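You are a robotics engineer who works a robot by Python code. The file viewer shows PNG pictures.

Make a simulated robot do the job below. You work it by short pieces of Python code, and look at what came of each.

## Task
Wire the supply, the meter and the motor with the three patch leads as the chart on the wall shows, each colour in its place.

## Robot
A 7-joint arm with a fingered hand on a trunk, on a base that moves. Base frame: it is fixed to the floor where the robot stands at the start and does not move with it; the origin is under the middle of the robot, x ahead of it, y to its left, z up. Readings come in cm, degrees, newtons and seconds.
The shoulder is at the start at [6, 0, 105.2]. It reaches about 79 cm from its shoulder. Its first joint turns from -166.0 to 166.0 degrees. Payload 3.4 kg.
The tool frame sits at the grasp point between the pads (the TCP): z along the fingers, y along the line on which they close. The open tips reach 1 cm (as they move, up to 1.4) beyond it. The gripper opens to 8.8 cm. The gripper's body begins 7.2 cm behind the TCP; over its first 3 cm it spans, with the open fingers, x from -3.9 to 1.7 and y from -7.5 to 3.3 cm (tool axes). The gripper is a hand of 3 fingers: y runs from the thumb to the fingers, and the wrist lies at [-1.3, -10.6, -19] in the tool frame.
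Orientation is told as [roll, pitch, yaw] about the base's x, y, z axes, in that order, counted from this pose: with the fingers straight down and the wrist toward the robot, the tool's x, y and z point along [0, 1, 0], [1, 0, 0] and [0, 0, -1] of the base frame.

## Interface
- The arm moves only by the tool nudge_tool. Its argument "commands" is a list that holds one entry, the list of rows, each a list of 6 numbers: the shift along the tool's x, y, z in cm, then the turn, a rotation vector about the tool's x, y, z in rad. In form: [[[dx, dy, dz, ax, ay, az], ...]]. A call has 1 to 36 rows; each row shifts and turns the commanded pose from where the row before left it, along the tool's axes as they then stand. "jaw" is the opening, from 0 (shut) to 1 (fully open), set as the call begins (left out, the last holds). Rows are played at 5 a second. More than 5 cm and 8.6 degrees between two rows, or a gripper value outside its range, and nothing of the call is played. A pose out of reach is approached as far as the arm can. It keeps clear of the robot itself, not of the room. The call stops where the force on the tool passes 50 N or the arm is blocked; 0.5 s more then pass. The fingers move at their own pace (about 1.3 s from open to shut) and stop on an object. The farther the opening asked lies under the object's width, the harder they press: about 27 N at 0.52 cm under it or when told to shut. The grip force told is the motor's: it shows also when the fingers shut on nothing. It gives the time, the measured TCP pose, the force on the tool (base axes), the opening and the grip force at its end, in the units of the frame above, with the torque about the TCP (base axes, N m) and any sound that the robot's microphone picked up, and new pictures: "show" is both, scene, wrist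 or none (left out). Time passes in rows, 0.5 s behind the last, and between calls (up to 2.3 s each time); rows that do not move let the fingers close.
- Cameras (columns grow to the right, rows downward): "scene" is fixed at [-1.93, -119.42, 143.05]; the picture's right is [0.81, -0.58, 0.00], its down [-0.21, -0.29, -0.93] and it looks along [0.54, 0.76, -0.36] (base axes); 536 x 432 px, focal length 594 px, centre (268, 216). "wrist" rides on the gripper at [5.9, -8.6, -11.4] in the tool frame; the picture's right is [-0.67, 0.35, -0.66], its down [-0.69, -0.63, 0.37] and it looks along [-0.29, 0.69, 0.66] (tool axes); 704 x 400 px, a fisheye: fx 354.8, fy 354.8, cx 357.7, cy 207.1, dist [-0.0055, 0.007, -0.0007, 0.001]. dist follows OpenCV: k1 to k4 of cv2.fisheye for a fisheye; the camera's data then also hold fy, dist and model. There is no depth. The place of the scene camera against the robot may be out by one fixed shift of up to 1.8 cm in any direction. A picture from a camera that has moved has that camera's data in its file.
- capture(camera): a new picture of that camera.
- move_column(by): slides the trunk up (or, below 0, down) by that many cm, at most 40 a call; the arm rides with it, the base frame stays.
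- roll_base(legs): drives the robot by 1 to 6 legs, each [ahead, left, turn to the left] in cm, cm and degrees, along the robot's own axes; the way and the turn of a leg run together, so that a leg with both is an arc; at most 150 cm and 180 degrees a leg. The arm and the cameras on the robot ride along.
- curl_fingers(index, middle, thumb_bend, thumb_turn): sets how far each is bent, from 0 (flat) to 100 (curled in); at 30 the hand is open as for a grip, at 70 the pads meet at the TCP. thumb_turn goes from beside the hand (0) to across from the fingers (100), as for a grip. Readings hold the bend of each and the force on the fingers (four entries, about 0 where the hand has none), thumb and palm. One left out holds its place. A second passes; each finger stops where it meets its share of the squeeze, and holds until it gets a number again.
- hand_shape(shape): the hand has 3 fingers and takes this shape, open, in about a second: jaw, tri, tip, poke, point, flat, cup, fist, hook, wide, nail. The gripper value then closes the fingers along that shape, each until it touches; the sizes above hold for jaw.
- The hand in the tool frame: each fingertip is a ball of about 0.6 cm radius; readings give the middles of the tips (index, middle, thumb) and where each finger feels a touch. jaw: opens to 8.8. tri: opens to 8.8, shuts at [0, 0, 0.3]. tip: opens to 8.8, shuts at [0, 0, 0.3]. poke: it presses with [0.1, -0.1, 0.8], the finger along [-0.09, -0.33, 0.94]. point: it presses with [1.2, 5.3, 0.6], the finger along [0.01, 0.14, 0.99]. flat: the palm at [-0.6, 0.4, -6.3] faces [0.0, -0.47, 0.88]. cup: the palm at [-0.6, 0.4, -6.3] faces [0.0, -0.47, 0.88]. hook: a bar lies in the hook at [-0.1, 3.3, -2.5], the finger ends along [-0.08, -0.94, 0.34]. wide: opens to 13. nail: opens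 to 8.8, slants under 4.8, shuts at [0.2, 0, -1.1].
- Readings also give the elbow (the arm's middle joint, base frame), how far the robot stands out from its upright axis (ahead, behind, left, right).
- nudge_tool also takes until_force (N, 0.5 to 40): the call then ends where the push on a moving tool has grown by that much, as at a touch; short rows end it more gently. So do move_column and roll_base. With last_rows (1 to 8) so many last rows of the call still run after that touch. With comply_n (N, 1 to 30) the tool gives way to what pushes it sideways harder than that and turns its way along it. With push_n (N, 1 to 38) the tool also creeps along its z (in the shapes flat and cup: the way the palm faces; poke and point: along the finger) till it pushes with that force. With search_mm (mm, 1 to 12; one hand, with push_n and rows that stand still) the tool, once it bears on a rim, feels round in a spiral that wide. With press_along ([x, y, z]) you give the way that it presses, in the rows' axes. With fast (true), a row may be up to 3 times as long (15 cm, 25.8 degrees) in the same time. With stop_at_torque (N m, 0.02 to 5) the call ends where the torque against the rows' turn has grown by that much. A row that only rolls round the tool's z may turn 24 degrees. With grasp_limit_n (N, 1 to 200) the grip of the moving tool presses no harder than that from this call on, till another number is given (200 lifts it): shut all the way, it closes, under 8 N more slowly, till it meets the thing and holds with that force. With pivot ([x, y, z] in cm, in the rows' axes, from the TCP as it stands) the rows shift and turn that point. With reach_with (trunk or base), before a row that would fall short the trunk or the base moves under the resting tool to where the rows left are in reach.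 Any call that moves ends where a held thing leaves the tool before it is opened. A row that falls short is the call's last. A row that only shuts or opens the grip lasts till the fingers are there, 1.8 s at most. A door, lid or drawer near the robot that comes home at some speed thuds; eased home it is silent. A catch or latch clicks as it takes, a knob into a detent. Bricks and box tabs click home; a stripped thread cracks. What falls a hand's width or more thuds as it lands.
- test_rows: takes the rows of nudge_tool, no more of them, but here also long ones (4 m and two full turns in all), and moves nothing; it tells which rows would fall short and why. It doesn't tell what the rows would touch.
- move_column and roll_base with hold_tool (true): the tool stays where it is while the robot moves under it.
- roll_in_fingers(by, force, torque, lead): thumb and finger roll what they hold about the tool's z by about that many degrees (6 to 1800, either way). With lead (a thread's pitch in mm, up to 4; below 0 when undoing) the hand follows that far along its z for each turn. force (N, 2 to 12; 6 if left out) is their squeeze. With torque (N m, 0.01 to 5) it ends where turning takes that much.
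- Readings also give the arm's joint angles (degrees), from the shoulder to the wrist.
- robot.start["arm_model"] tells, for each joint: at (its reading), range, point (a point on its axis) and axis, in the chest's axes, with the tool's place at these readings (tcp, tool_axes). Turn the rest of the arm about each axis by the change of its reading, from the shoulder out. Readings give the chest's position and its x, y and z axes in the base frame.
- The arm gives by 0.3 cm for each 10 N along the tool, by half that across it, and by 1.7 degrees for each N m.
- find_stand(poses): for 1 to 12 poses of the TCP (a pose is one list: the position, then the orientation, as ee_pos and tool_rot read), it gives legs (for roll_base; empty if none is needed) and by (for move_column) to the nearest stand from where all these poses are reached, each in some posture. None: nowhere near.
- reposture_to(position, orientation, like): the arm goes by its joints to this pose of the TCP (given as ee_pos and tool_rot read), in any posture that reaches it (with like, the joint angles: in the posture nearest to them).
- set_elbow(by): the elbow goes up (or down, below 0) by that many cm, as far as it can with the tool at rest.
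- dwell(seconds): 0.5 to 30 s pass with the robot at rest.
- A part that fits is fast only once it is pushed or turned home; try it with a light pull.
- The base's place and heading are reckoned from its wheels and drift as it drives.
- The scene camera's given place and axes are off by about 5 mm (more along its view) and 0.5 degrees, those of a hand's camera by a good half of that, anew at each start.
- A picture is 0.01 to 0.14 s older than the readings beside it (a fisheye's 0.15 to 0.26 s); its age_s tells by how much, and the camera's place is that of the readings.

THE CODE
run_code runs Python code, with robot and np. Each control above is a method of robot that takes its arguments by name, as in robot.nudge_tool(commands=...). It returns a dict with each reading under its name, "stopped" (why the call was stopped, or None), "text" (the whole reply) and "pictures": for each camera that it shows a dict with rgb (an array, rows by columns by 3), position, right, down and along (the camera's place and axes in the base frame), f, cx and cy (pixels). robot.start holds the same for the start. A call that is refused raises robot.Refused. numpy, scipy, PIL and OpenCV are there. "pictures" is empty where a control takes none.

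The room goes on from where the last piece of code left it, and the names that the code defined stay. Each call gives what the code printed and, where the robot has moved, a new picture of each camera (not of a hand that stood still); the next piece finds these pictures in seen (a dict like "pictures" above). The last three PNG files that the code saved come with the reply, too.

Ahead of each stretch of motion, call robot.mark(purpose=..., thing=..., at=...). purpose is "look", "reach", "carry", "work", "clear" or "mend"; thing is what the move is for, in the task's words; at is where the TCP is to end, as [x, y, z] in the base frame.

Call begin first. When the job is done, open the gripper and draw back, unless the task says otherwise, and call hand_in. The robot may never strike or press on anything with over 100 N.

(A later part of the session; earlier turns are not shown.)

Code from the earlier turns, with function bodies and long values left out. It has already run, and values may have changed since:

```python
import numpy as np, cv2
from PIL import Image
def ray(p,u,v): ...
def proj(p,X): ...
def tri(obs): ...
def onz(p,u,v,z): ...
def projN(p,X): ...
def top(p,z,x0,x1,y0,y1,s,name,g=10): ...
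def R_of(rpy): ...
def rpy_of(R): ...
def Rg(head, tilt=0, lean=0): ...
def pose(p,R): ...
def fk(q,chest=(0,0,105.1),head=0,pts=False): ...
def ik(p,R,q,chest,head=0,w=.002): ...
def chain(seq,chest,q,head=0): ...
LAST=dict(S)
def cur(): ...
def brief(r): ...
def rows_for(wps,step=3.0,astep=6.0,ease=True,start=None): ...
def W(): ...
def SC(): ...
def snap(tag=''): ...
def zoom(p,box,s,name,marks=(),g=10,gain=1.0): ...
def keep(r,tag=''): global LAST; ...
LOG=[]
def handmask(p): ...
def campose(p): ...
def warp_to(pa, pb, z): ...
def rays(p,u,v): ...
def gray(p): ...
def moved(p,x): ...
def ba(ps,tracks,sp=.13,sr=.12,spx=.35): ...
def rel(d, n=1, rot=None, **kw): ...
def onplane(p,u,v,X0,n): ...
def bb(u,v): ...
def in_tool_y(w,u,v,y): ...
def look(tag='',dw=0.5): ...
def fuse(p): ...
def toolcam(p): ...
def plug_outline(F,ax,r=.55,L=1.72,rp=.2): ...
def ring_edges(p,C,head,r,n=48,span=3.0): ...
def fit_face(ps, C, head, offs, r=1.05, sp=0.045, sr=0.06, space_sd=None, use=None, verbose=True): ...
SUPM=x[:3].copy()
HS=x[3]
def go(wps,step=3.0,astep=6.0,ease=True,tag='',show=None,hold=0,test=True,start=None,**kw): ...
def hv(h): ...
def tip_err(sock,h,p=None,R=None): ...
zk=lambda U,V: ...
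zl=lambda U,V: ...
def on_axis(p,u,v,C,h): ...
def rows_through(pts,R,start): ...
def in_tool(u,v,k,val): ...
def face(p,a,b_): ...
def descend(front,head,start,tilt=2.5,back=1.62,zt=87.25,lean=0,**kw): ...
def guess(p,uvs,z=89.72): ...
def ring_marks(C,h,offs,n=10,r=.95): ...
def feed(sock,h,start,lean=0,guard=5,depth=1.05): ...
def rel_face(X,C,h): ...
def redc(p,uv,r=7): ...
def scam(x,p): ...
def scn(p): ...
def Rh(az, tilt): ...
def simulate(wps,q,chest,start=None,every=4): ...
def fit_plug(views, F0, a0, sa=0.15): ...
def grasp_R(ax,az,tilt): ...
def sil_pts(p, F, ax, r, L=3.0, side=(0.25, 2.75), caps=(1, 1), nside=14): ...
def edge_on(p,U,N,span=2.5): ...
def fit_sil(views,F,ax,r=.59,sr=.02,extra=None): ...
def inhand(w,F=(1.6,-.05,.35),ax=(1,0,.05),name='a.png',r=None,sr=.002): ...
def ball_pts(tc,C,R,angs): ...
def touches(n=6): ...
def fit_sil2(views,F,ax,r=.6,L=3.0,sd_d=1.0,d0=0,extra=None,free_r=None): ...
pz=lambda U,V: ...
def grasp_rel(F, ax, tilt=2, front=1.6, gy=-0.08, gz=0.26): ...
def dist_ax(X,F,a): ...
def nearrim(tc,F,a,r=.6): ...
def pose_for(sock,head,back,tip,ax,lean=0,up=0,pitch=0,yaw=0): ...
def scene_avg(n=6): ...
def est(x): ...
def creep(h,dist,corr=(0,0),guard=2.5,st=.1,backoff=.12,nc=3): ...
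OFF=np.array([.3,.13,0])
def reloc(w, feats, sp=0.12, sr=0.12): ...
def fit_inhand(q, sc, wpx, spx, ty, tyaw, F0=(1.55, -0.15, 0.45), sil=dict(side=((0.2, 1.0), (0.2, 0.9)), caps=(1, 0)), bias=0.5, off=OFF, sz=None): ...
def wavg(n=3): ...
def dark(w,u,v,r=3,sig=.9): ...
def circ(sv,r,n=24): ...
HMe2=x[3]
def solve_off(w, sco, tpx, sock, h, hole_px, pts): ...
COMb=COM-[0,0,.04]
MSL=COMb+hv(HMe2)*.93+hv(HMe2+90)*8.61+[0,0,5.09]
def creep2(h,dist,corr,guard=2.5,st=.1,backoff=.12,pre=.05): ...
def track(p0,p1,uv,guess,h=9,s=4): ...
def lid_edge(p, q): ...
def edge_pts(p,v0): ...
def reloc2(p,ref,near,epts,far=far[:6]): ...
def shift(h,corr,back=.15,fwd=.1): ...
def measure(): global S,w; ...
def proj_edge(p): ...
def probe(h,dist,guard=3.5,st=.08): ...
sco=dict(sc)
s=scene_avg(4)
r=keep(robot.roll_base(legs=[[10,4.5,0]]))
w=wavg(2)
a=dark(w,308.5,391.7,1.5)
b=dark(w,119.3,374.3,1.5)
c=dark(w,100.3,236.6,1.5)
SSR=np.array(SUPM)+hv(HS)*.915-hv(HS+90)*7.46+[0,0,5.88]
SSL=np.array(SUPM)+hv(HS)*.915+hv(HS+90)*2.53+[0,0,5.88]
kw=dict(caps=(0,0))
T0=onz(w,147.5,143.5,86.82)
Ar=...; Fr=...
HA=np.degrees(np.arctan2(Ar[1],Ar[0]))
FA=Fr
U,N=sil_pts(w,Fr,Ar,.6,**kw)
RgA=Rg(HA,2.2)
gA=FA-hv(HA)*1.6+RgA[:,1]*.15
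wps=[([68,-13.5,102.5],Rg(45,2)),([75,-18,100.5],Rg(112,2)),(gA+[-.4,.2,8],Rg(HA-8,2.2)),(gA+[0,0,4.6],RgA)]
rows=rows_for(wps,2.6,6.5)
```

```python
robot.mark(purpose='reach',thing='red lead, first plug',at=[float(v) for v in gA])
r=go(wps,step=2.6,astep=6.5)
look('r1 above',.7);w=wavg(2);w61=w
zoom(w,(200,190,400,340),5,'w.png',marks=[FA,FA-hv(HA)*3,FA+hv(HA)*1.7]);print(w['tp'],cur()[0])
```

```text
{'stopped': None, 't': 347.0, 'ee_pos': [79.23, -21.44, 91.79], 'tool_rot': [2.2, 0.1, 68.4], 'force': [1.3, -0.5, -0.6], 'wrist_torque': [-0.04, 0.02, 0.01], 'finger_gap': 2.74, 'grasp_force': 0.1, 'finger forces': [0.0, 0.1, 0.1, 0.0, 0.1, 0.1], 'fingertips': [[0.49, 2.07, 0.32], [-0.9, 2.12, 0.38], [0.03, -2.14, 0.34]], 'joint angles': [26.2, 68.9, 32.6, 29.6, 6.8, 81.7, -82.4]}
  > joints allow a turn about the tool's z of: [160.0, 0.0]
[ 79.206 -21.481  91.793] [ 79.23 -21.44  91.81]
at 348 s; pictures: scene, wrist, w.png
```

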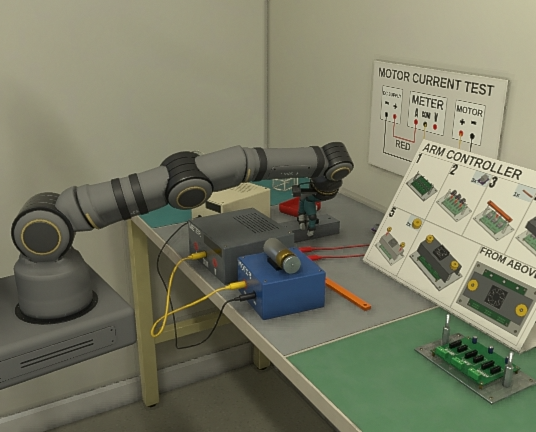

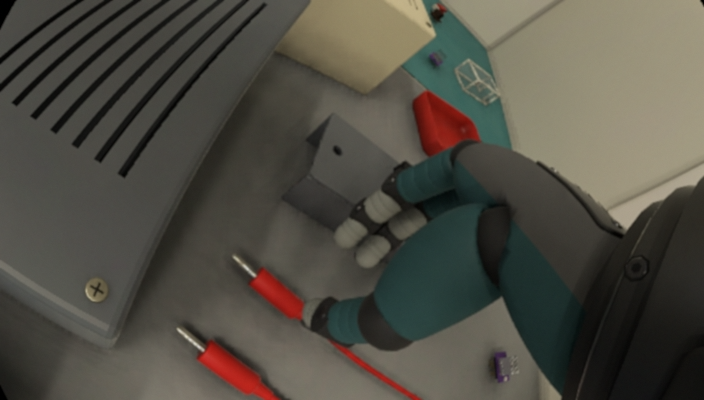

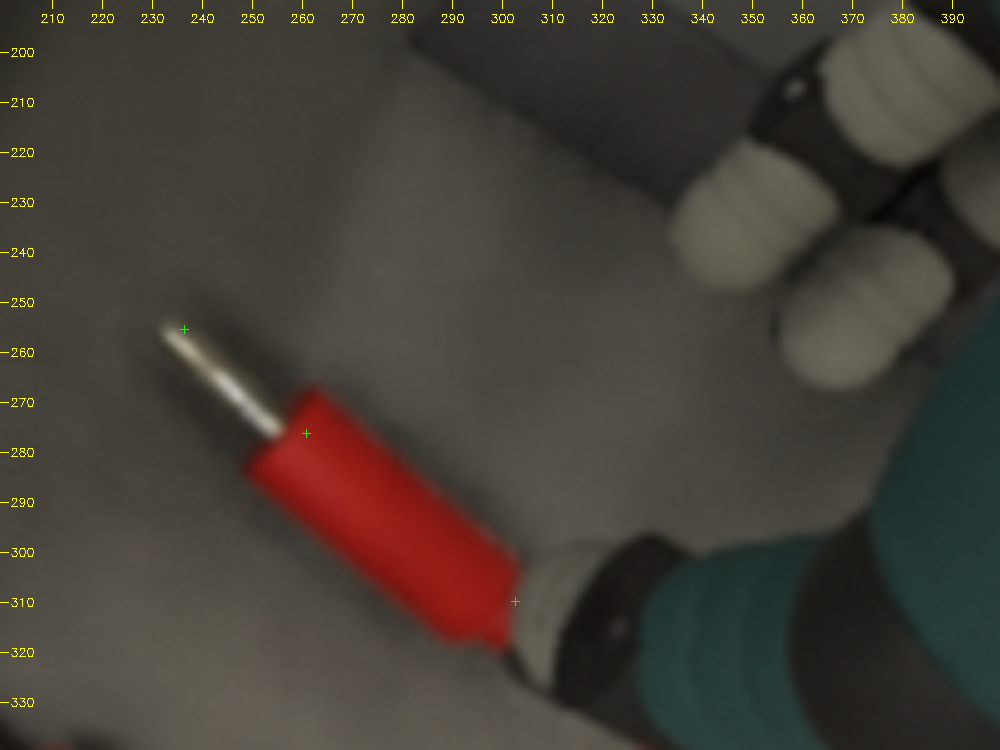

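```python
T0=onz(w,232.6,254.5,86.82);F0=onz(w,256,275.3,86.82);print(T0,F0,np.linalg.norm(T0-F0))
kw=dict(caps=(0,0))
Fr,Ar,b_=fit_sil2([(w,kw)],F0,hv(HA),d0=.3,sd_d=.3,extra=lambda F,A:np.r_[(F[2]-86.82)/.005,A[2]/.003,((T0-F)@A-1.67)/.02,((F0-F)@A)/.02])
HA=np.degrees(np.arctan2(Ar[1],Ar[0]));FA=Fr;print(FA,HA)
assert abs(HA-158.4)<3
r=descend(FA,HA,(w['tp'],w['tR']),tilt=2.3,back=1.6)
look('r1 down',.5);w=wavg(2);w62=w;print(LAST['touch'],LAST['finger forces'],LAST['mean force'],LAST['ee_pos'],w['tp'])
zoom(w,(250,190,400,320),7,'w.png',marks=[FA,FA-hv(HA)*3,FA+hv(HA)*1.7,(307,252.3)])
print(w['tR'].T@(FA-w['tp']))
```

```text
[ 75.69 -20.32  86.82] [ 77.21 -20.96  86.82] 1.6492422502470607
front [ 77.207 -20.993  86.82 ] axis [-0.922  0.388  0.   ] bias -0.06 r 0.600 sd [0.016 0.009 0.005 0.003 0.004 0.045 0.001] rms 0.13
[ 77.207 -20.993  86.82 ] 157.16987894593404
{'stopped': "stopped in row 14: the force on the tool changed by as much as was asked; the commanded pose now lies on the row's line, as far along as the tool got", 't': 351.4, 'ee_pos': [78.77, -21.57, 87.21], 'tool_rot': [2.2, 0.1, 67.3], 'force': [0.5, -0.3, 1.8], 'wrist_torque': [0.03, -0.02, -0.01], 'finger_gap': 2.75, 'grasp_force': 0.1, 'finger forces': [0.0, 1.3, 0.0, 0.0, 0.1, 0.0], 'fingertips': [[0.49, 2.07, 0.32], [-0.93, 1.93, 0.31], [0.03, -2.14, 0.34]], 'joint angles': [29.7, 67.7, 32.6, 41.8, 7.4, 71.9, -85.3]}
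  > touch: [-, [-1.31, 1.81, 1.05], -]
  > joints allow a turn about the tool's z of: [170.0, 0.0]
  > stopped in row 14: the force on the tool changed by as much as was asked; the commanded pose now lies on the row's line, as far along as the tool got
[None, [-1.32, 1.92, 1.01], None] [0.0, 1.0, 0.0, 0.0, 0.0, 0.1] [-0.12, -0.29, 1.4] [78.77, -21.57, 87.19] [ 78.726 -21.6    87.155]
[ 1.621 -0.027  0.398]
at 352 s; pictures: scene, wrist, w.png
```

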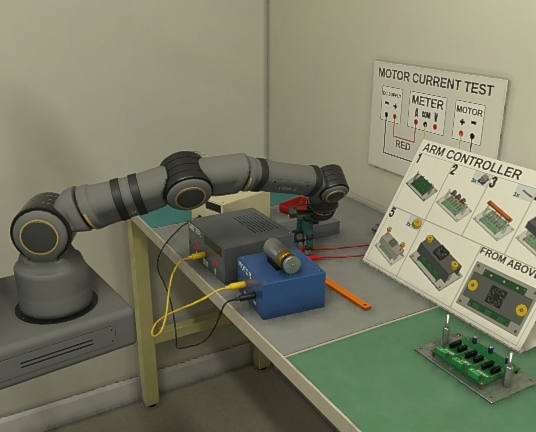

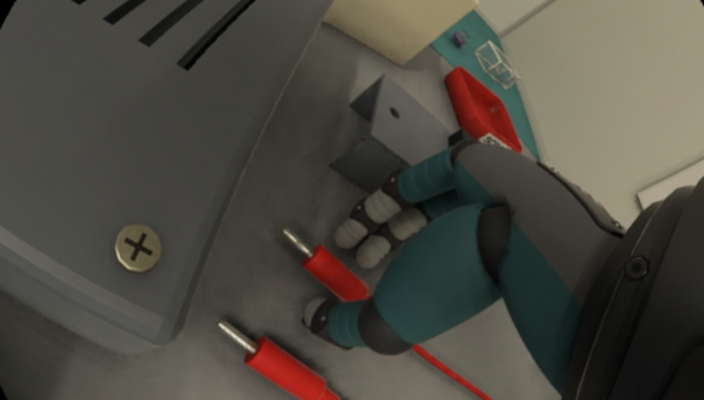

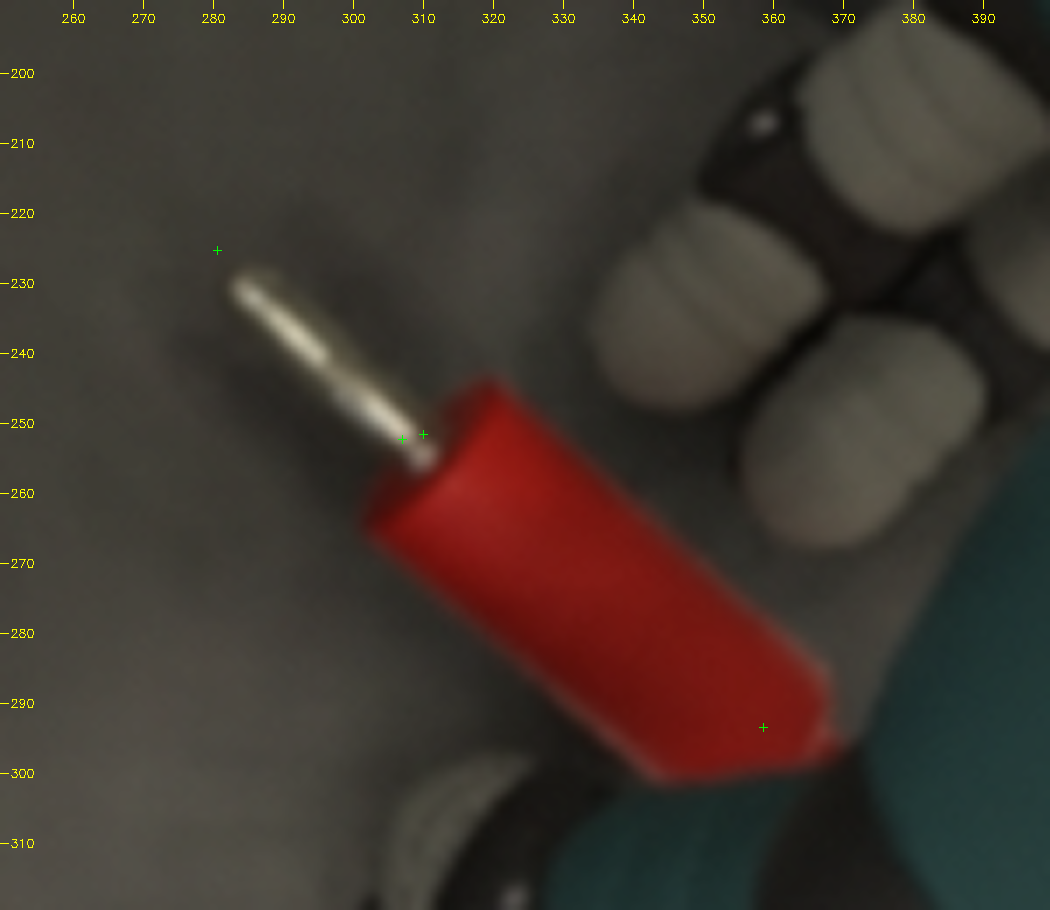

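```python
print(in_tool(311,254.5,2,.48))
r=rel(-hv(HA)*.16,1)
w=wavg(1)
r=keep(robot.nudge_tool(commands=[[[0.]*6]*2],jaw=0,grasp_limit_n=12));brief(r)
ok=r['finger_gap']>0.5 and min(r['finger forces'][:2])>2.5
if ok:
    robot.mark(purpose='carry',thing='red lead, first plug to supply +',at=[62.5,-1.1,90.2])
    r=rel([0,0,3.],5)
look('r1 lifted');w=wavg(3);w63=w;print(LAST['touch'],LAST['finger forces'],LAST['finger_gap'])
zoom(w,(250,190,400,320),7,'w.png',marks=[(307,252.3)],gain=1.3)
s=scene_avg(8);sc=scn(s);zoom(sc,(275,205,345,265),14,'s.png',gain=1.3,g=10)
```

```text
[ 1.482 -0.044  0.48 ]
{'stopped': None, 't': 352.7, 'ee_pos': [78.85, -21.54, 87.16], 'tool_rot': [2.2, 0.1, 67.3], 'force': [-0.7, 0.4, 1.7], 'wrist_torque': [0.04, 0.0, -0.03], 'finger_gap': 3.01, 'grasp_force': 0.0, 'finger forces': [0.1, 1.2, 0.0, 0.0, 0.1, 0.0], 'fingertips': [[0.49, 2.07, 0.32], [-0.91, 2.05, 0.3], [-0.03, -2.11, 0.21]], 'joint angles': [29.4, 68.2, 32.5, 40.6, 7.3, 72.5, -85.2]}
  > touch: [-, [-1.3, 1.88, 1.07], -]
  > joints allow a turn about the tool's z of: [160.0, 0.0]
{'stopped': None, 't': 354.5, 'ee_pos': [78.86, -21.59, 87.17], 'tool_rot': [2.1, 0.0, 67.3], 'force': [0.1, -1.0, 1.2], 'wrist_torque': [0.0, 0.0, 0.06], 'finger_gap': 0.54, 'grasp_force': 11.7, 'finger forces': [8.9, 3.4, 0.1, 0.0, 13.1, 0.1], 'fingertips': [[0.43, 0.65, 0.33], [-1.01, 0.76, 0.37], [-0.05, -1.3, 0.32]], 'joint angles': [29.4, 68.2, 32.5, 40.6, 7.3, 72.5, -85.2]}
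  > mean force: [0.31, 0.42, 1.96]
  > touch: [[0.43, 0.3, 0.43], [-1.03, 0.38, 0.31], [0.05, -0.84, 0.35]]
  > joints allow a turn about the tool's z of: [160.0, 0.0]
{'stopped': None, 't': 355.9, 'ee_pos': [78.8, -21.72, 90.09], 'tool_rot': [2.1, 0.0, 67.3], 'force': [-0.6, 0.2, 0.3], 'wrist_torque': [-0.01, -0.01, -0.01], 'finger_gap': 0.53, 'grasp_force': 12.0, 'finger forces': [8.8, 3.5, 0.2, 0.0, 12.4, 0.0], 'fingertips': [[0.43, 0.65, 0.33], [-1.01, 0.76, 0.37], [-0.05, -1.3, 0.32]], 'joint angles': [28.9, 66.4, 32.6, 38.2, 7.4, 76.1, -83.5]}
  > touch: [[0.52, 0.27, 0.37], [-0.94, 0.41, 0.31], [-0.03, -0.99, 0.22]]
  > joints allow a turn about the tool's z of: [160.0, 0.0]
[[0.48, 0.28, 0.46], [-1.03, 0.31, 0.39], [-0.03, -0.95, 0.35]] [8.8, 3.5, 0.0, 0.0, 12.4, 0.1] 0.53
at 356 s; pictures: scene, wrist, w.png, s.png
```

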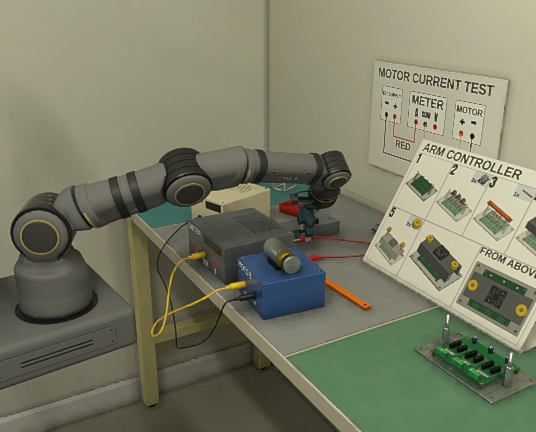

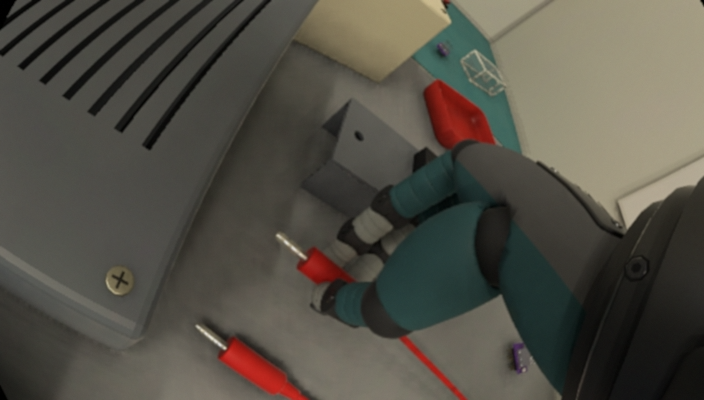

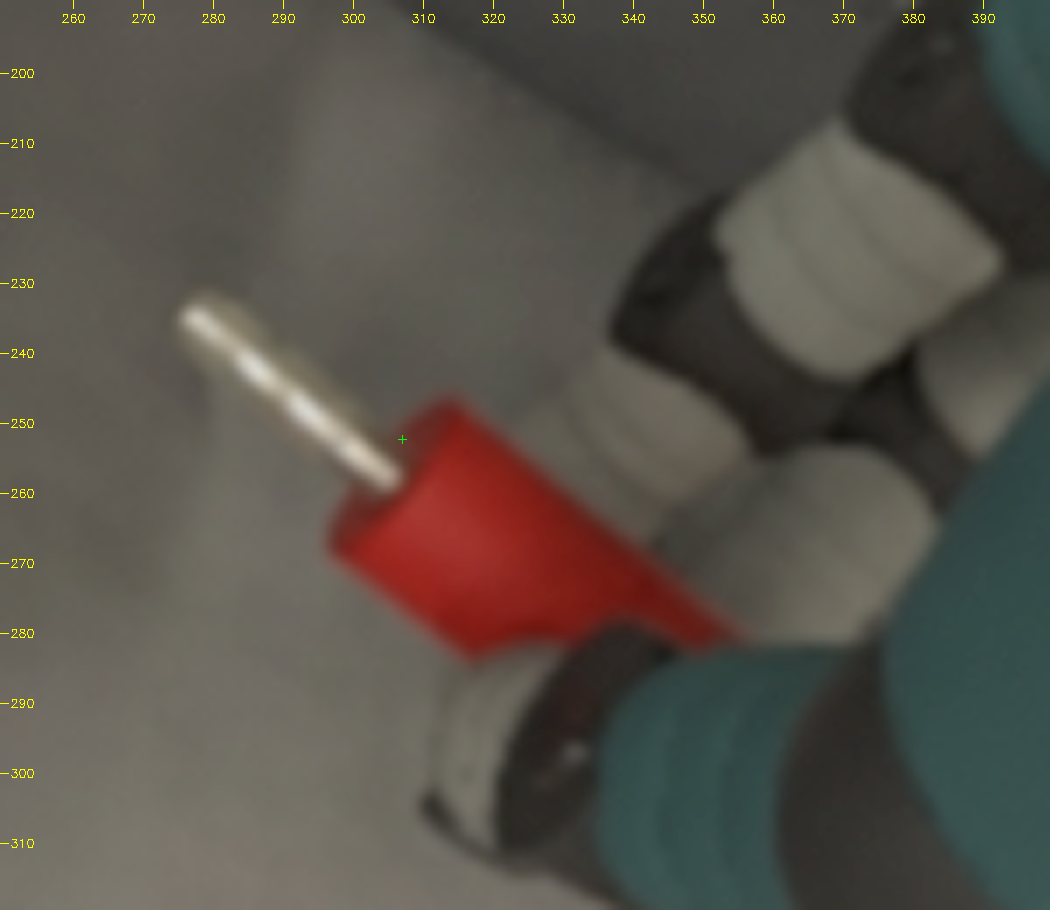

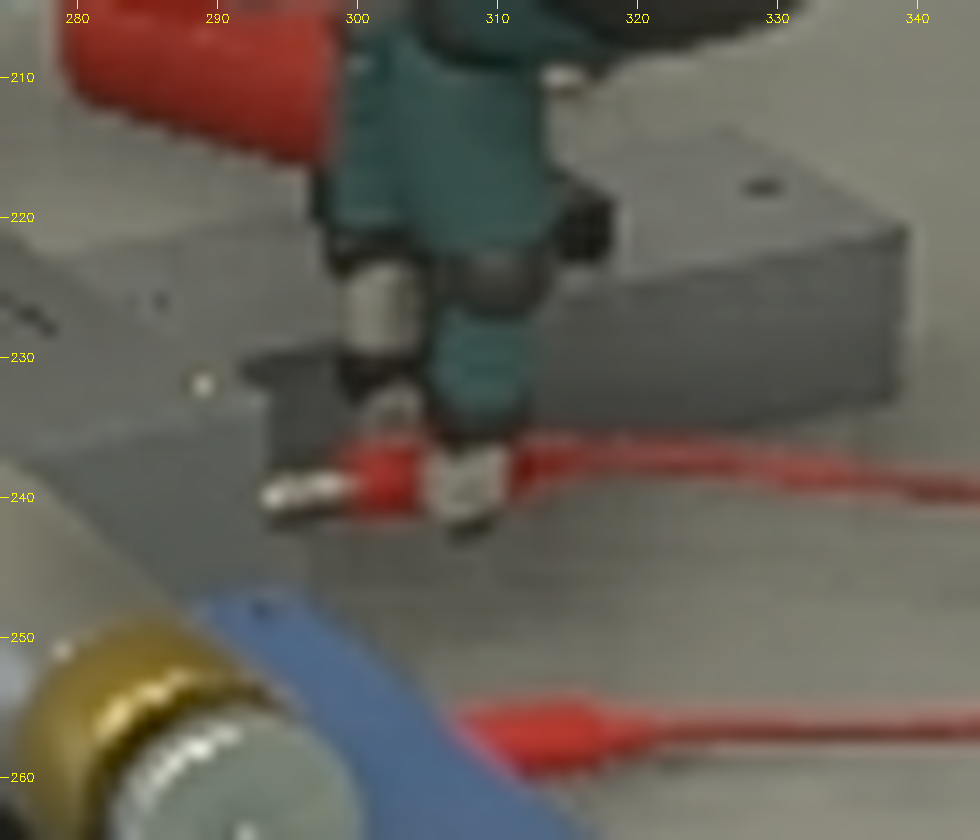

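```python
p_,R_=np.array([61.18,-51.99,90.17]),R_of([2.3,-.2,-3.9])
for px,xx in [((359.2,299.5+1.8),-1.1),((357.5,285+1.8),-1.3),((319,294+1.8),0),((322,308+1.8),0)]:
    o,d=ray(sco,*px);o=R_.T@(o-p_);d=R_.T@d;print(px,(o+d*(xx-o[0])/d[0]).round(2))
OFS=np.array([.3,.08,0]);SUPP=np.array(SUPM)-5*hv(HS+90)+OFS
COMc=COMb+np.array([.06,.17,0])
TIP=in_tool(276,233.2,1,-.4);PAX=np.array([1,-.02,.04]);print(TIP)
for lean in (8,12,16):
    pN,RN=pose_for(SUPP,HS,2.0,TIP,PAX,lean=lean,pitch=1)
    print(lean,pN,[ (rel_face(pN+RN@np.array(c),COMc,HMe2)-[0,9.52,0]).round(1) for c in [(-1.1,4.1,-3.3),(-2,3.7,-3.3),(-1.3,3.8,-5.5)]])
pH,RH=pose_for(SUPP,HS,2.0,TIP,PAX,lean=15,pitch=1,up=7.5);print(pH,rpy_of(RH))
wps=[([78.3,-21.3,94.5],Rg(152,2.2)),([76,-19,98.3],Rg(135,2.2)),([71,-14,99.5],Rg(98,2.5)),([65.7,-8,99.5],Rg(55,3,6)),([62,-3,99],Rg(20,3,13)),(pH,RH)]
rows=rows_for(wps,1.8,5.2);print(len(rows),robot.test_rows(commands=[rows])['text'])
q=simulate(wps,LAST['joint angles'],LAST['chest position'],start=cur())
```

```text
(359.2, 301.3) [-1.1   3.83 -2.05]
(357.5, 286.8) [-1.3   2.91 -5.29]
(319, 295.8) [ 0.   -4.32 -4.9 ]
(322, 309.8) [ 0.   -3.46 -1.91]
[ 3.258 -0.4    0.572]
8 [61.412 -1.815 90.174] [array([4.1, 0.6, 4.2]), array([3.1, 0.8, 4. ]), array([3.6, 1.1, 6.3])]
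12 [61.407 -1.785 90.192] [array([4. , 0.9, 4.4]), array([3. , 1. , 4.3]), array([3.5, 1.6, 6.5])]
16 [61.401 -1.754 90.208] [array([3.9, 1.2, 4.7]), array([2.9, 1.3, 4.5]), array([3.3, 2. , 6.7])]
[61.402 -1.762 97.704] [  3.596 -14.931 -80.432]
33 every row is in reach
fingertips at the last pose, as now bent (base frame): [[62.1, -2.4, 97.6], [60.7, -2.7, 97.7], [61.3, -0.5, 97.2]]
0 [ 79. -22.  91.] [ 30.  64.  33.  41.   8.  75. -82.] e 0.00 dq 3 elb [ 46. -26. 112.] wr [ 76. -32. 110.]
4 [ 76. -19.  98.] [ 36.  40.  33.  70.  14.  57. -65.] e 0.00 dq 8 elb [ 40. -25. 122.] wr [ 71. -28. 117.]
8 [ 73. -16.  99.] [ 34.  21.  29.  94.  18.  38. -43.] e 0.00 dq 7 elb [ 34. -21. 127.] wr [ 64. -22. 118.]
12 [ 70. -13. 100.] [ 20.   7.  21. 110.  -2.  26.   2.] e 0.00 dq 15 elb [ 30. -16. 129.] wr [ 59. -15. 118.]
13 [ 69. -12. 100.] [ 16.   5.  20. 113. -13.  25.  19.] e 0.00 dq 18 elb [ 29. -16. 129.] wr [ 58. -13. 118.]
14 [ 69. -11. 100.] [ 13.   3.  20. 115. -25.  26.  38.] e 0.01 dq 19 elb [ 28. -15. 129.] wr [ 57. -11. 118.]
15 [ 68. -11. 100.] [ 10.   2.  21. 116. -36.  29.  55.] e 0.00 dq 17 elb [ 28. -15. 129.] wr [ 56.  -9. 118.]
16 [ 67. -10. 100.] [  8.   1.  22. 117. -44.  33.  69.] e 0.00 dq 14 elb [ 27. -15. 129.] wr [ 55.  -7. 118.]
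20 [64. -6. 99.] [ -2.   6.  28. 114. -56.  59. 106.] e 0.00 dq 7 elb [ 29. -13. 129.] wr [ 54.   1. 117.]
24 [62. -3. 99.] [-13.  19.  29. 102. -56.  86. 129.] e 0.00 dq 6 elb [ 34. -11. 127.] wr [ 55.   9. 115.]
27 [61. -2. 98.] [-19.  29.  27.  93. -54.  97. 139.] e 0.00 dq 2 elb [ 37.  -9. 125.] wr [ 56.  13. 113.]
at 356 s; pictures: scene, wrist
```

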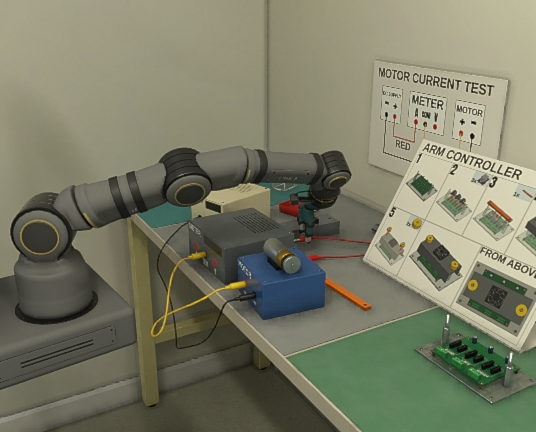

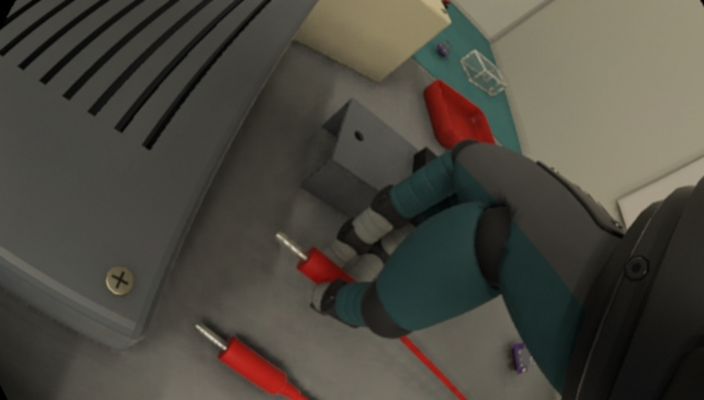

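```python
pH,RH=pose_for(SUPP,HS,1.8,TIP,PAX,lean=15,pitch=1,up=7.6)
wps=[([78.3,-21.3,94.5],Rg(152,2.2)),([76,-19,98.3],Rg(135,2.2,-4)),([71.5,-14,99.8],Rg(98,2.5,-9)),([66,-8,99.8],Rg(55,3,-1)),([62.3,-3,99.2],Rg(21,3,12)),(pH,RH)]
r=go(wps,step=1.8,astep=5.2)
look('r1 hover',.9);w=wavg(3);w64=w;print(LAST['touch'],LAST['finger forces'],LAST['finger_gap'])
SSRc=SSR+OFS;SSLc=SSL+OFS;SUPMc=np.array(SUPM)+OFS
zoom(w,(60,100,420,400),3.2,'w.png',marks=[SSRc,SSLc,SUPP,SUPMc,SUPMc-hv(HS)*3,w['tp']+w['tR']@TIP],g=20,gain=1.2)
s=scene_avg(12);sc=scn(s);sco=dict(sc);sco['position']=sc['position']+OFF
zoom(sc,(160,160,350,280),6,'s.png',gain=1.3,g=10)
```

```text
{'stopped': None, 't': 363.6, 'ee_pos': [61.56, -1.66, 97.95], 'tool_rot': [3.5, -15.2, -80.3], 'force': [0.6, 0.2, -0.2], 'wrist_torque': [0.0, -0.03, 0.04], 'finger_gap': 0.53, 'grasp_force': 12.8, 'finger forces': [7.9, 4.6, 0.1, 0.0, 11.1, 0.0], 'fingertips': [[0.49, 0.59, 0.4], [-0.99, 0.9, 0.37], [-0.07, -1.27, 0.35]], 'joint angles': [-26.9, 27.1, 16.5, 92.2, -50.5, 94.8, 136.0]}
  > touch: [[0.44, 0.27, 0.47], [-0.97, 0.49, 0.25], [-0.07, -0.76, 0.43]]
  > joints allow a turn about the tool's z of: [80.0, -100.0]
[[0.47, 0.34, 0.39], [-0.95, 0.45, 0.26], [0.01, -0.83, 0.44]] [8.7, 4.6, 0.1, 0.0, 11.9, 0.0] 0.59
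at 365 s; pictures: scene, wrist, w.png, s.png
```

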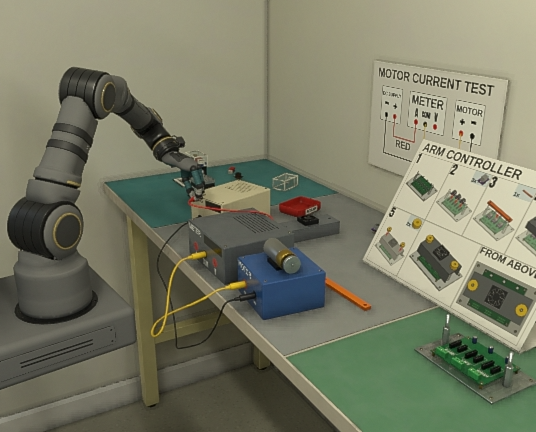

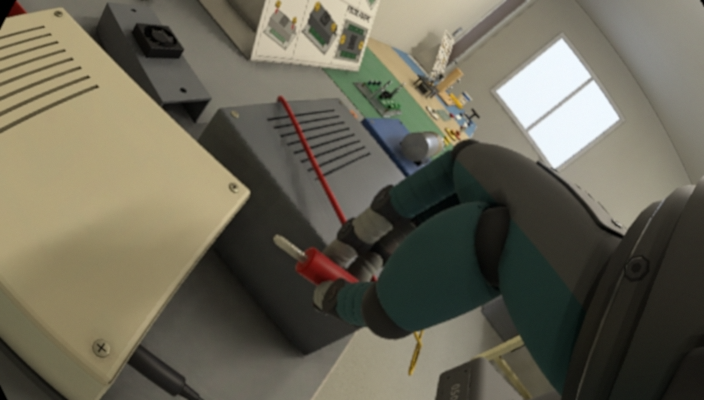

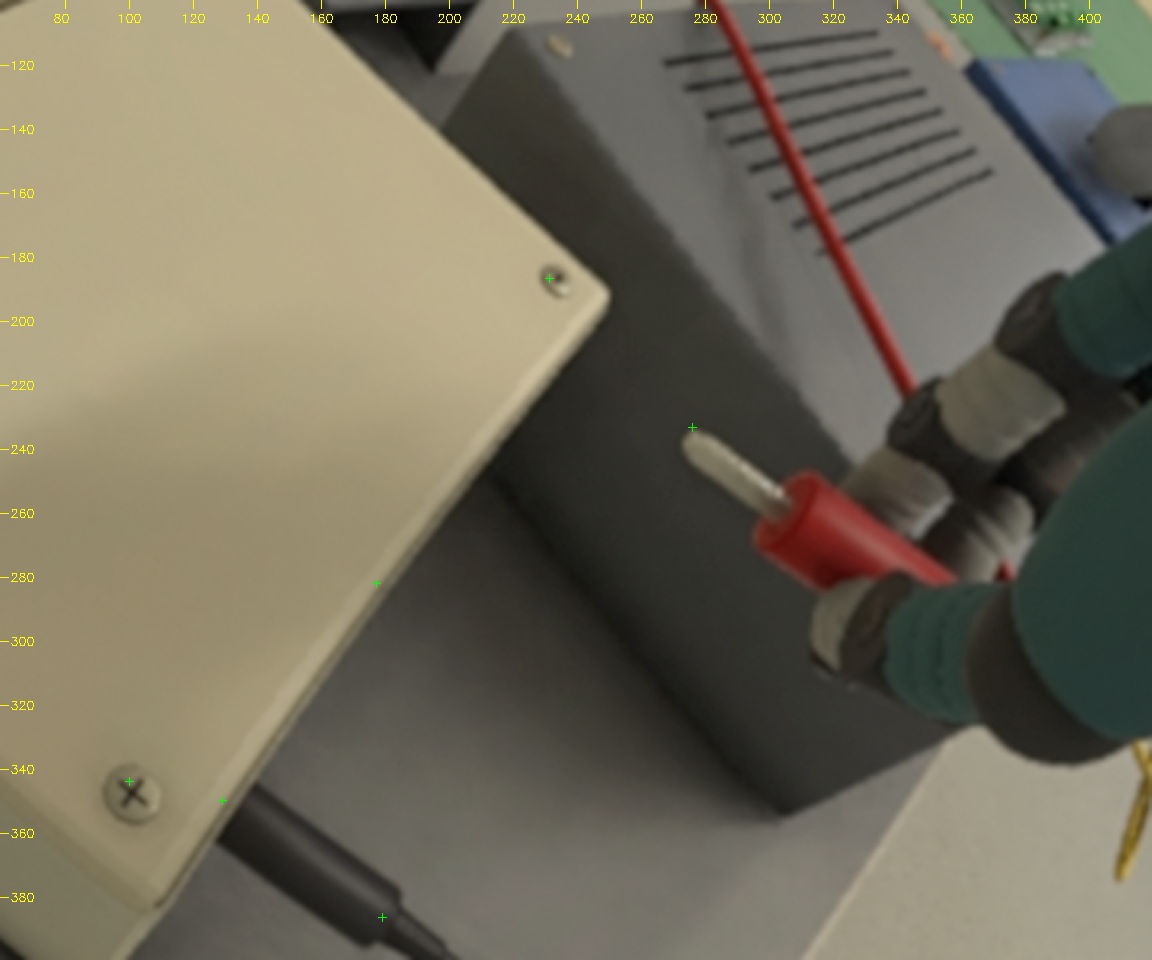

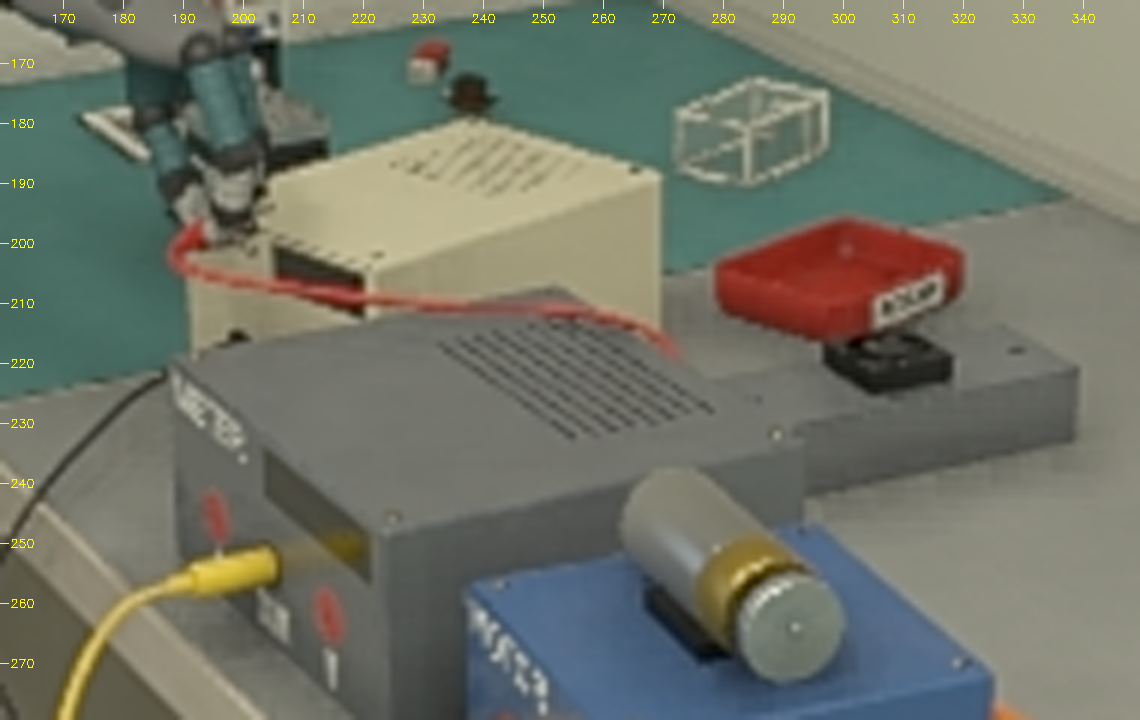

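```python
S=np.mean([robot.capture(camera='scene')['pictures']['scene']['rgb'].astype(float) for i in range(24)],0);q_=dict(sco);q_['rgb']=S.round().astype('u1')
a=dark(w,101,347.3,2);b=dark(w,233.3,187,1.0,.7);print(a,b)
zoom(w,(220,175,250,200),16,'b.png',marks=[b])
q64=reloc(w,[(SSLc,a,.6),(SSRc,b,.6)],sp=.2,sr=.12)
M=[q64['tp']+q64['tR']@(TIP-PAX*d) for d in (0,1.7,4.7,5.9)]
zoom(q_,(184,183,228,210),24,'s.png',marks=M+[SSRc,SSLc],gain=1.0,g=5);print([proj(sco,m) for m in M+[SSRc,SSLc]])
zoom(w,(265,220,385,300),9,'a.png',marks=[proj(toolcam(w),TIP)],gain=1.2)
Fb,Ab,b_=fit_sil2([(q64,dict(side=((.6,2.75),(.6,2.75)),caps=(0,1)))],SUPMc,hv(HS),d0=-.1,sd_d=.2,extra=lambda F,A:np.r_[(F[2]-SUPMc[2])/.01,(A-hv(HS))/.01])
print(rel_face(Fb,SUPMc,HS))
```

```text
[100.7 347.3] [234.  186.3]
shift [ 0.126 -0.128 -0.242] turn [ 0.009  0.01  -0.004] res [ 0.16  -0.184 -0.309  0.221]
[array([206.624, 195.602]), array([201.213, 197.316]), array([191.443, 200.41 ]), array([187.454, 201.673]), array([221.639, 201.47 ]), array([194.785, 192.272])]
front [65.728  4.322 89.747] axis [0.983 0.183 0.005] bias -0.38 r 0.600 sd [0.008 0.007 0.01  0.01  0.007 0.043 0.001] rms 0.29
[ 0.092 -0.053 -0.   ]
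at 365 s; pictures: b.png, s.png, a.png
```

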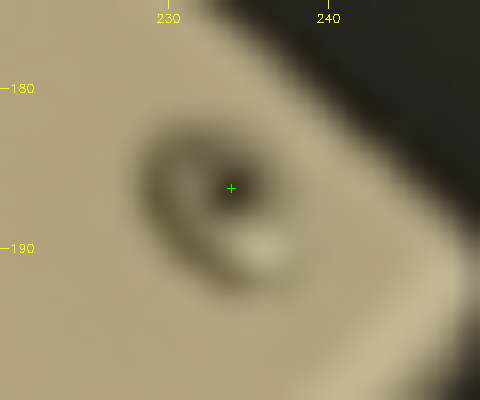

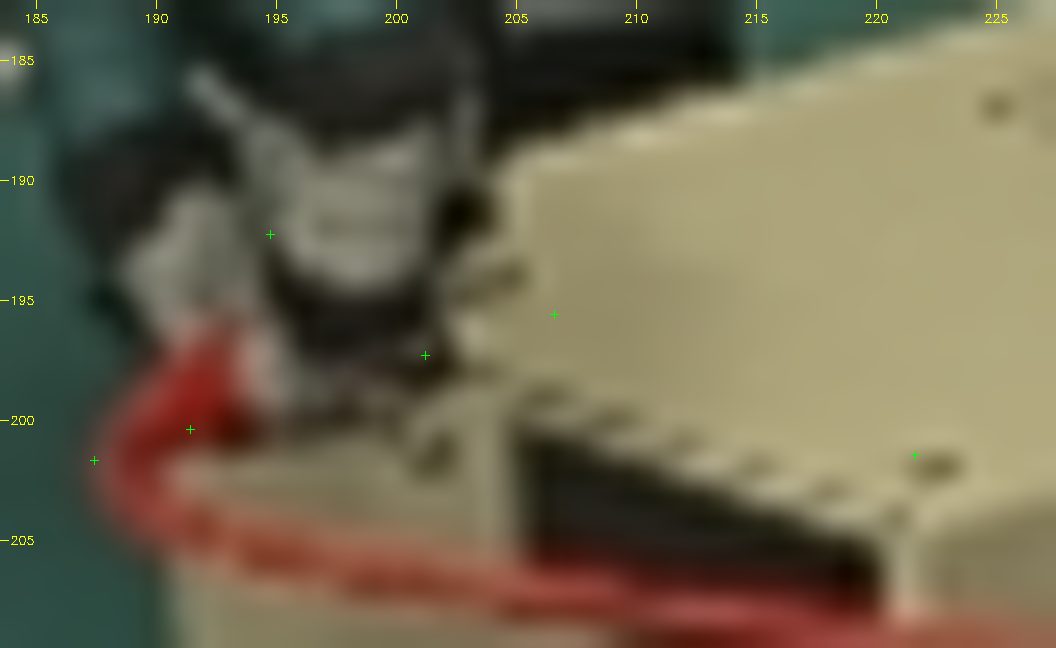

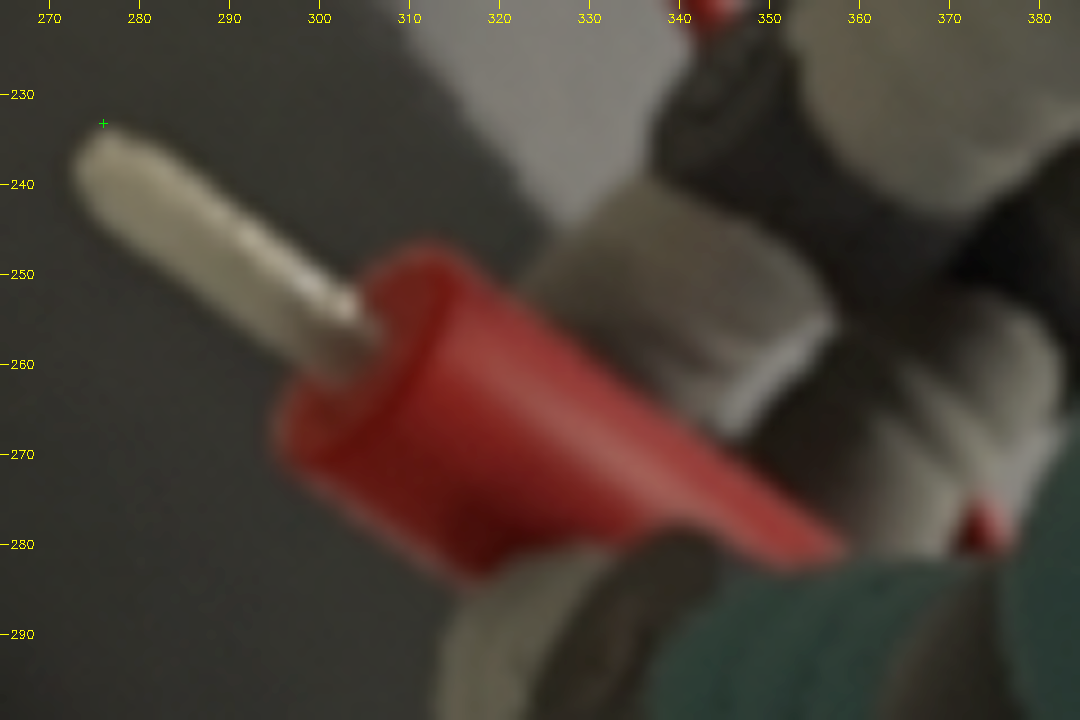

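```python
G=S.mean(2);print(np.arange(200,210));print(G[190:199,200:210].round().astype(int))
D=np.clip(np.median(G[200:204,219:226])-G[200:205,220:226],0,None);sx=220+D.sum(0)@np.arange(6)/D.sum();sy=200+D.sum(1)@np.arange(5)/D.sum();print('screw',sx,sy)
lo=np.array([sx,sy])-proj(sco,SSRc);print(lo)
Rr=np.clip(S[193:204,187:196,0]-S[193:204,187:196,1]-10,0,None);print(Rr.round().astype(int))
T=touches(4);print(T)
sil=dict(side=((.2,1.0),(.2,.9)),caps=(1,0))
F,A=fit_inhand(q64,sc,{1.7:(273.5,236.3)},{1.45:np.array([204.5,194.0])-lo,-3.3:np.array([191.6,199.3])-lo},(T[0,1]*.66+T[1,1]*.34+T[2,1])/2,-.08,F0=(1.65,-.4,.45),bias=.3)
tc=toolcam(w);U,N=sil_pts(tc,F,A,.6,**sil)
zoom(tc,(265,220,385,300),9,'a.png',marks=[tuple(u) for u in U]+[F+A*d for d in (0,.5,1,1.7)],gain=1.2)
print(rel_face(q64['tp']+q64['tR']@(F+A*1.7),SUPP,HS),rel_face(q64['tR']@A,0,HS))
```

```text
[200 201 202 203 204 205 206 207 208 209]
[[107  92  67  61  93 149 143 141 140 143]
 [113  91  31  17  70 144 137 135 137 142]
 [ 99  81  21  28  74 138 135 134 134 136]
 [112  79  40  93 126 129 136 134 135 134]
 [ 83  49  75  95  90  85 134 132 131 131]
 [ 32  27  69  79  98 115 131 130 130 130]
 [ 21  31  75 137 130 128 129 129 129 129]
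 [ 43  64  48 122 131 128 130 130 130 130]
 [ 38  27  33  80  96 121 130 130 131 131]]
screw 222.39244250070792 202.92326086272536
[0.753 1.453]
[[ 0  0  0  0  0  0  0  0  0]
 [ 0  0  0  0  0  0  0  0  0]
 [ 0  0  0  0  0  0  0  0  0]
 [ 0  0  0  0 10 21 20  9  0]
 [ 0  0  0  9 37 53 44 18  0]
 [ 0  0  0 33 67 79 59 23  0]
 [ 0  0 25 62 87 89 64 27  3]
 [ 0 11 50 76 83 74 53 27  7]
 [ 0 27 60 66 55 41 29 16  5]
 [ 0 34 61 55 34 18 10  5  1]
 [ 0 29 60 61 43 26 14  8  5]]
[[ 0.6    0.315  0.45 ]
 [-0.825  0.417  0.562]
 [ 0.125 -0.782  0.435]]
front [ 1.762 -0.736  0.06 ] axis [ 0.988 -0.152 -0.019] tip [ 3.442 -0.994  0.029] bias [ 0.513 -0.157 -1.014] 
sd [0.082 0.158 0.23  0.024 0.039 0.289 0.313 1.075] 
res [ 0.5 -2.2 -0.4  0.9  0.1  0.3  2.1 -6.3 -2.9 -0.5 -4.1]
[-1.601  0.591  7.823] [0.988 0.148 0.037]
at 368 s; pictures: scene, wrist, a.png
```

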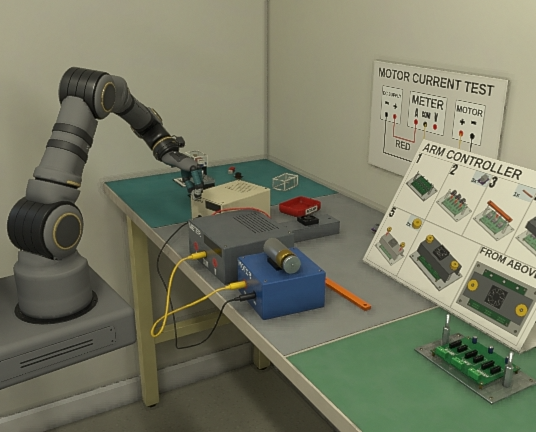

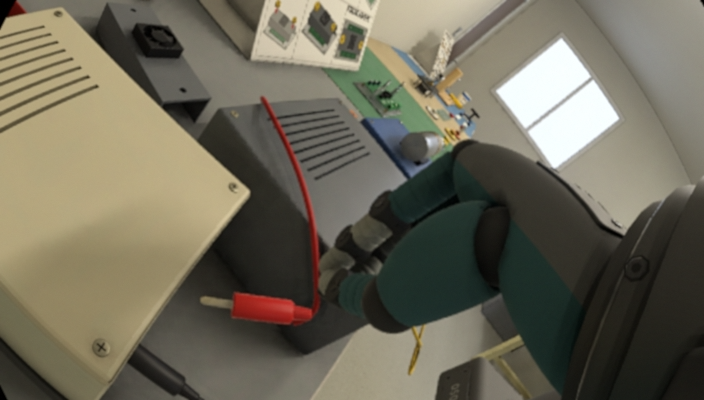

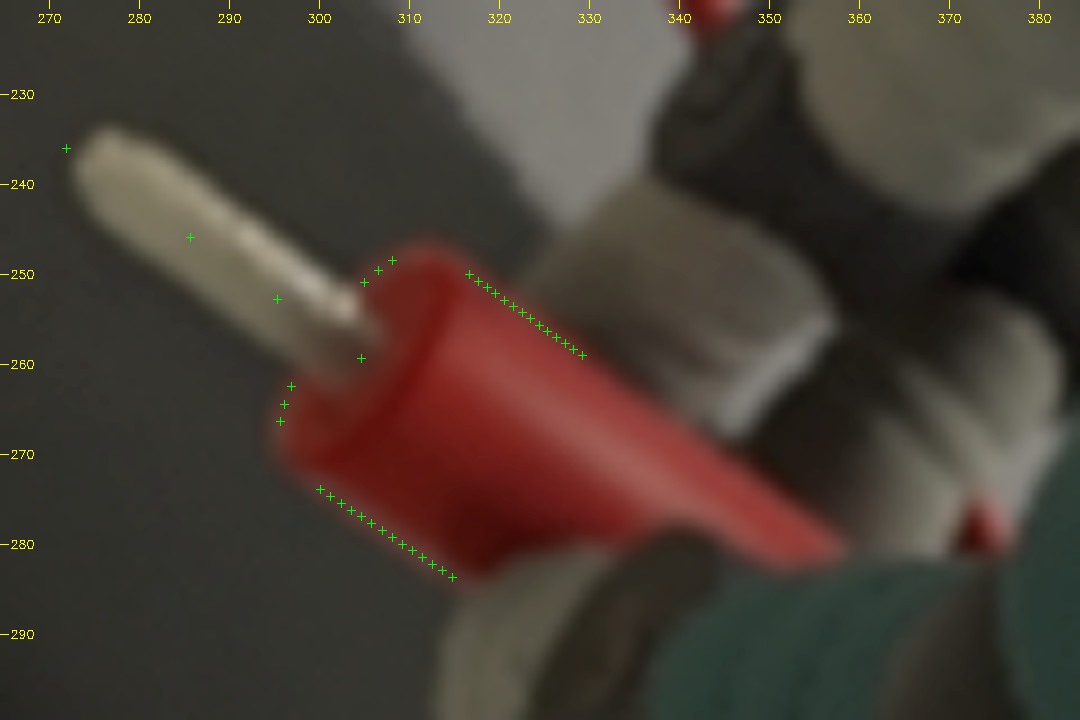

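```python
for L in LOG[-6:]:
    print(L['t'],L['finger_gap'],L['finger forces'],L['touch'],L['fingertips'],L.get('stopped'),[l for l in L['text'].split('\n') if 'heard' in l or 'left the' in l])
keep(robot.dwell(seconds=1.0));print(LAST['text'])
w=wavg(3);w65=w
zoom(w,(160,220,380,400),5,'w.png',gain=1.3,g=20)
zoom(w,(180,70,380,250),5,'a.png',gain=1.3,g=20)
s=scene_avg(12);sc=scn(s);zoom(sc,(160,160,350,280),6,'s.png',gain=1.3,g=10)
```

```text
363.6 0.53 [7.9, 4.6, 0.1, 0.0, 11.1, 0.0] [[0.44, 0.27, 0.47], [-0.97, 0.49, 0.25], [-0.07, -0.76, 0.43]] [[0.49, 0.59, 0.4], [-0.99, 0.9, 0.37], [-0.07, -1.27, 0.35]] None []
364.6 0.59 [8.7, 4.6, 0.1, 0.0, 11.9, 0.0] [[0.47, 0.34, 0.39], [-0.95, 0.45, 0.26], [0.01, -0.83, 0.44]] [[0.49, 0.59, 0.4], [-0.93, 0.95, 0.3], [-0.08, -1.21, 0.19]] None []
365.1 0.55 [8.8, 4.1, 0.1, 0.0, 12.1, 0.0] [[0.73, 0.28, 0.41], [-0.95, 0.46, 0.38], [0.05, -0.9, 0.49]] [[0.64, 0.64, 0.42], [-0.93, 0.95, 0.3], [-0.03, -1.22, 0.28]] None []
365.9 0.55 [8.6, 3.4, 0.0, 0.1, 11.5, 0.0] [[0.74, 0.3, 0.39], [-0.86, 0.48, 0.38], [0.04, -0.79, 0.43]] [[0.64, 0.64, 0.42], [-0.96, 0.83, 0.31], [0.06, -1.14, 0.23]] None []
366.8 0.41 [8.1, 1.7, 0.0, 0.1, 9.7, 0.0] [[0.47, 0.5, 0.52], [-0.77, 0.28, 0.53], [0.21, -0.72, 0.41]] [[0.41, 0.83, 0.54], [-0.88, 0.66, 0.21], [0.19, -0.98, 0.13]] None []
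367.6 0.42 [5.7, 1.0, 0.1, 0.1, 6.3, 0.0] [[0.46, 0.18, 0.48], [-0.72, 0.45, 0.96], [0.2, -0.72, 0.41]] [[0.48, 0.55, 0.34], [-0.87, 0.62, 0.19], [-0.07, -1.11, 0.21]] None []
t: 369.1
ee_pos: [61.53, -1.67, 97.96]
tool_rot: [3.5, -15.1, -80.3]
force: [0.3, -0.2, 1.0]
mean force: [-0.21, 0.06, -0.06]
wrist_torque: [0.01, 0.01, -0.02]
finger_gap: 0.0
grasp_force: 12.0
shape: jaw
bend: [70.0, 72.0, 71.0, 100.0]
finger forces: [0.0, 0.1, 0.1, 0.0, 0.0, 0.0]
fingertips: [[0.15, 0.23, 0.34], [-1.03, 0.06, 0.16], [-0.16, -0.38, 0.22]]
joint angles: [-26.8, 27.2, 16.5, 92.2, -50.3, 94.9, 136.0]
elbow: [35.8, -7.58, 125.35]
trunk travel left (down, up): [-50.7, 8.3]
robot x, y, heading: [17.31, -15.24, 0.1]
stands out: [48.8, 27.8, 33.8, 26.9]
chest position: [17.3, -15.08, 103.43]
chest axes: [[1.0, 0.0017, 0.0003], [-0.0017, 1.0, -0.001], [-0.0003, 0.001, 1.0]]
at 369 s; pictures: scene, wrist, w.png, a.png, s.png
```

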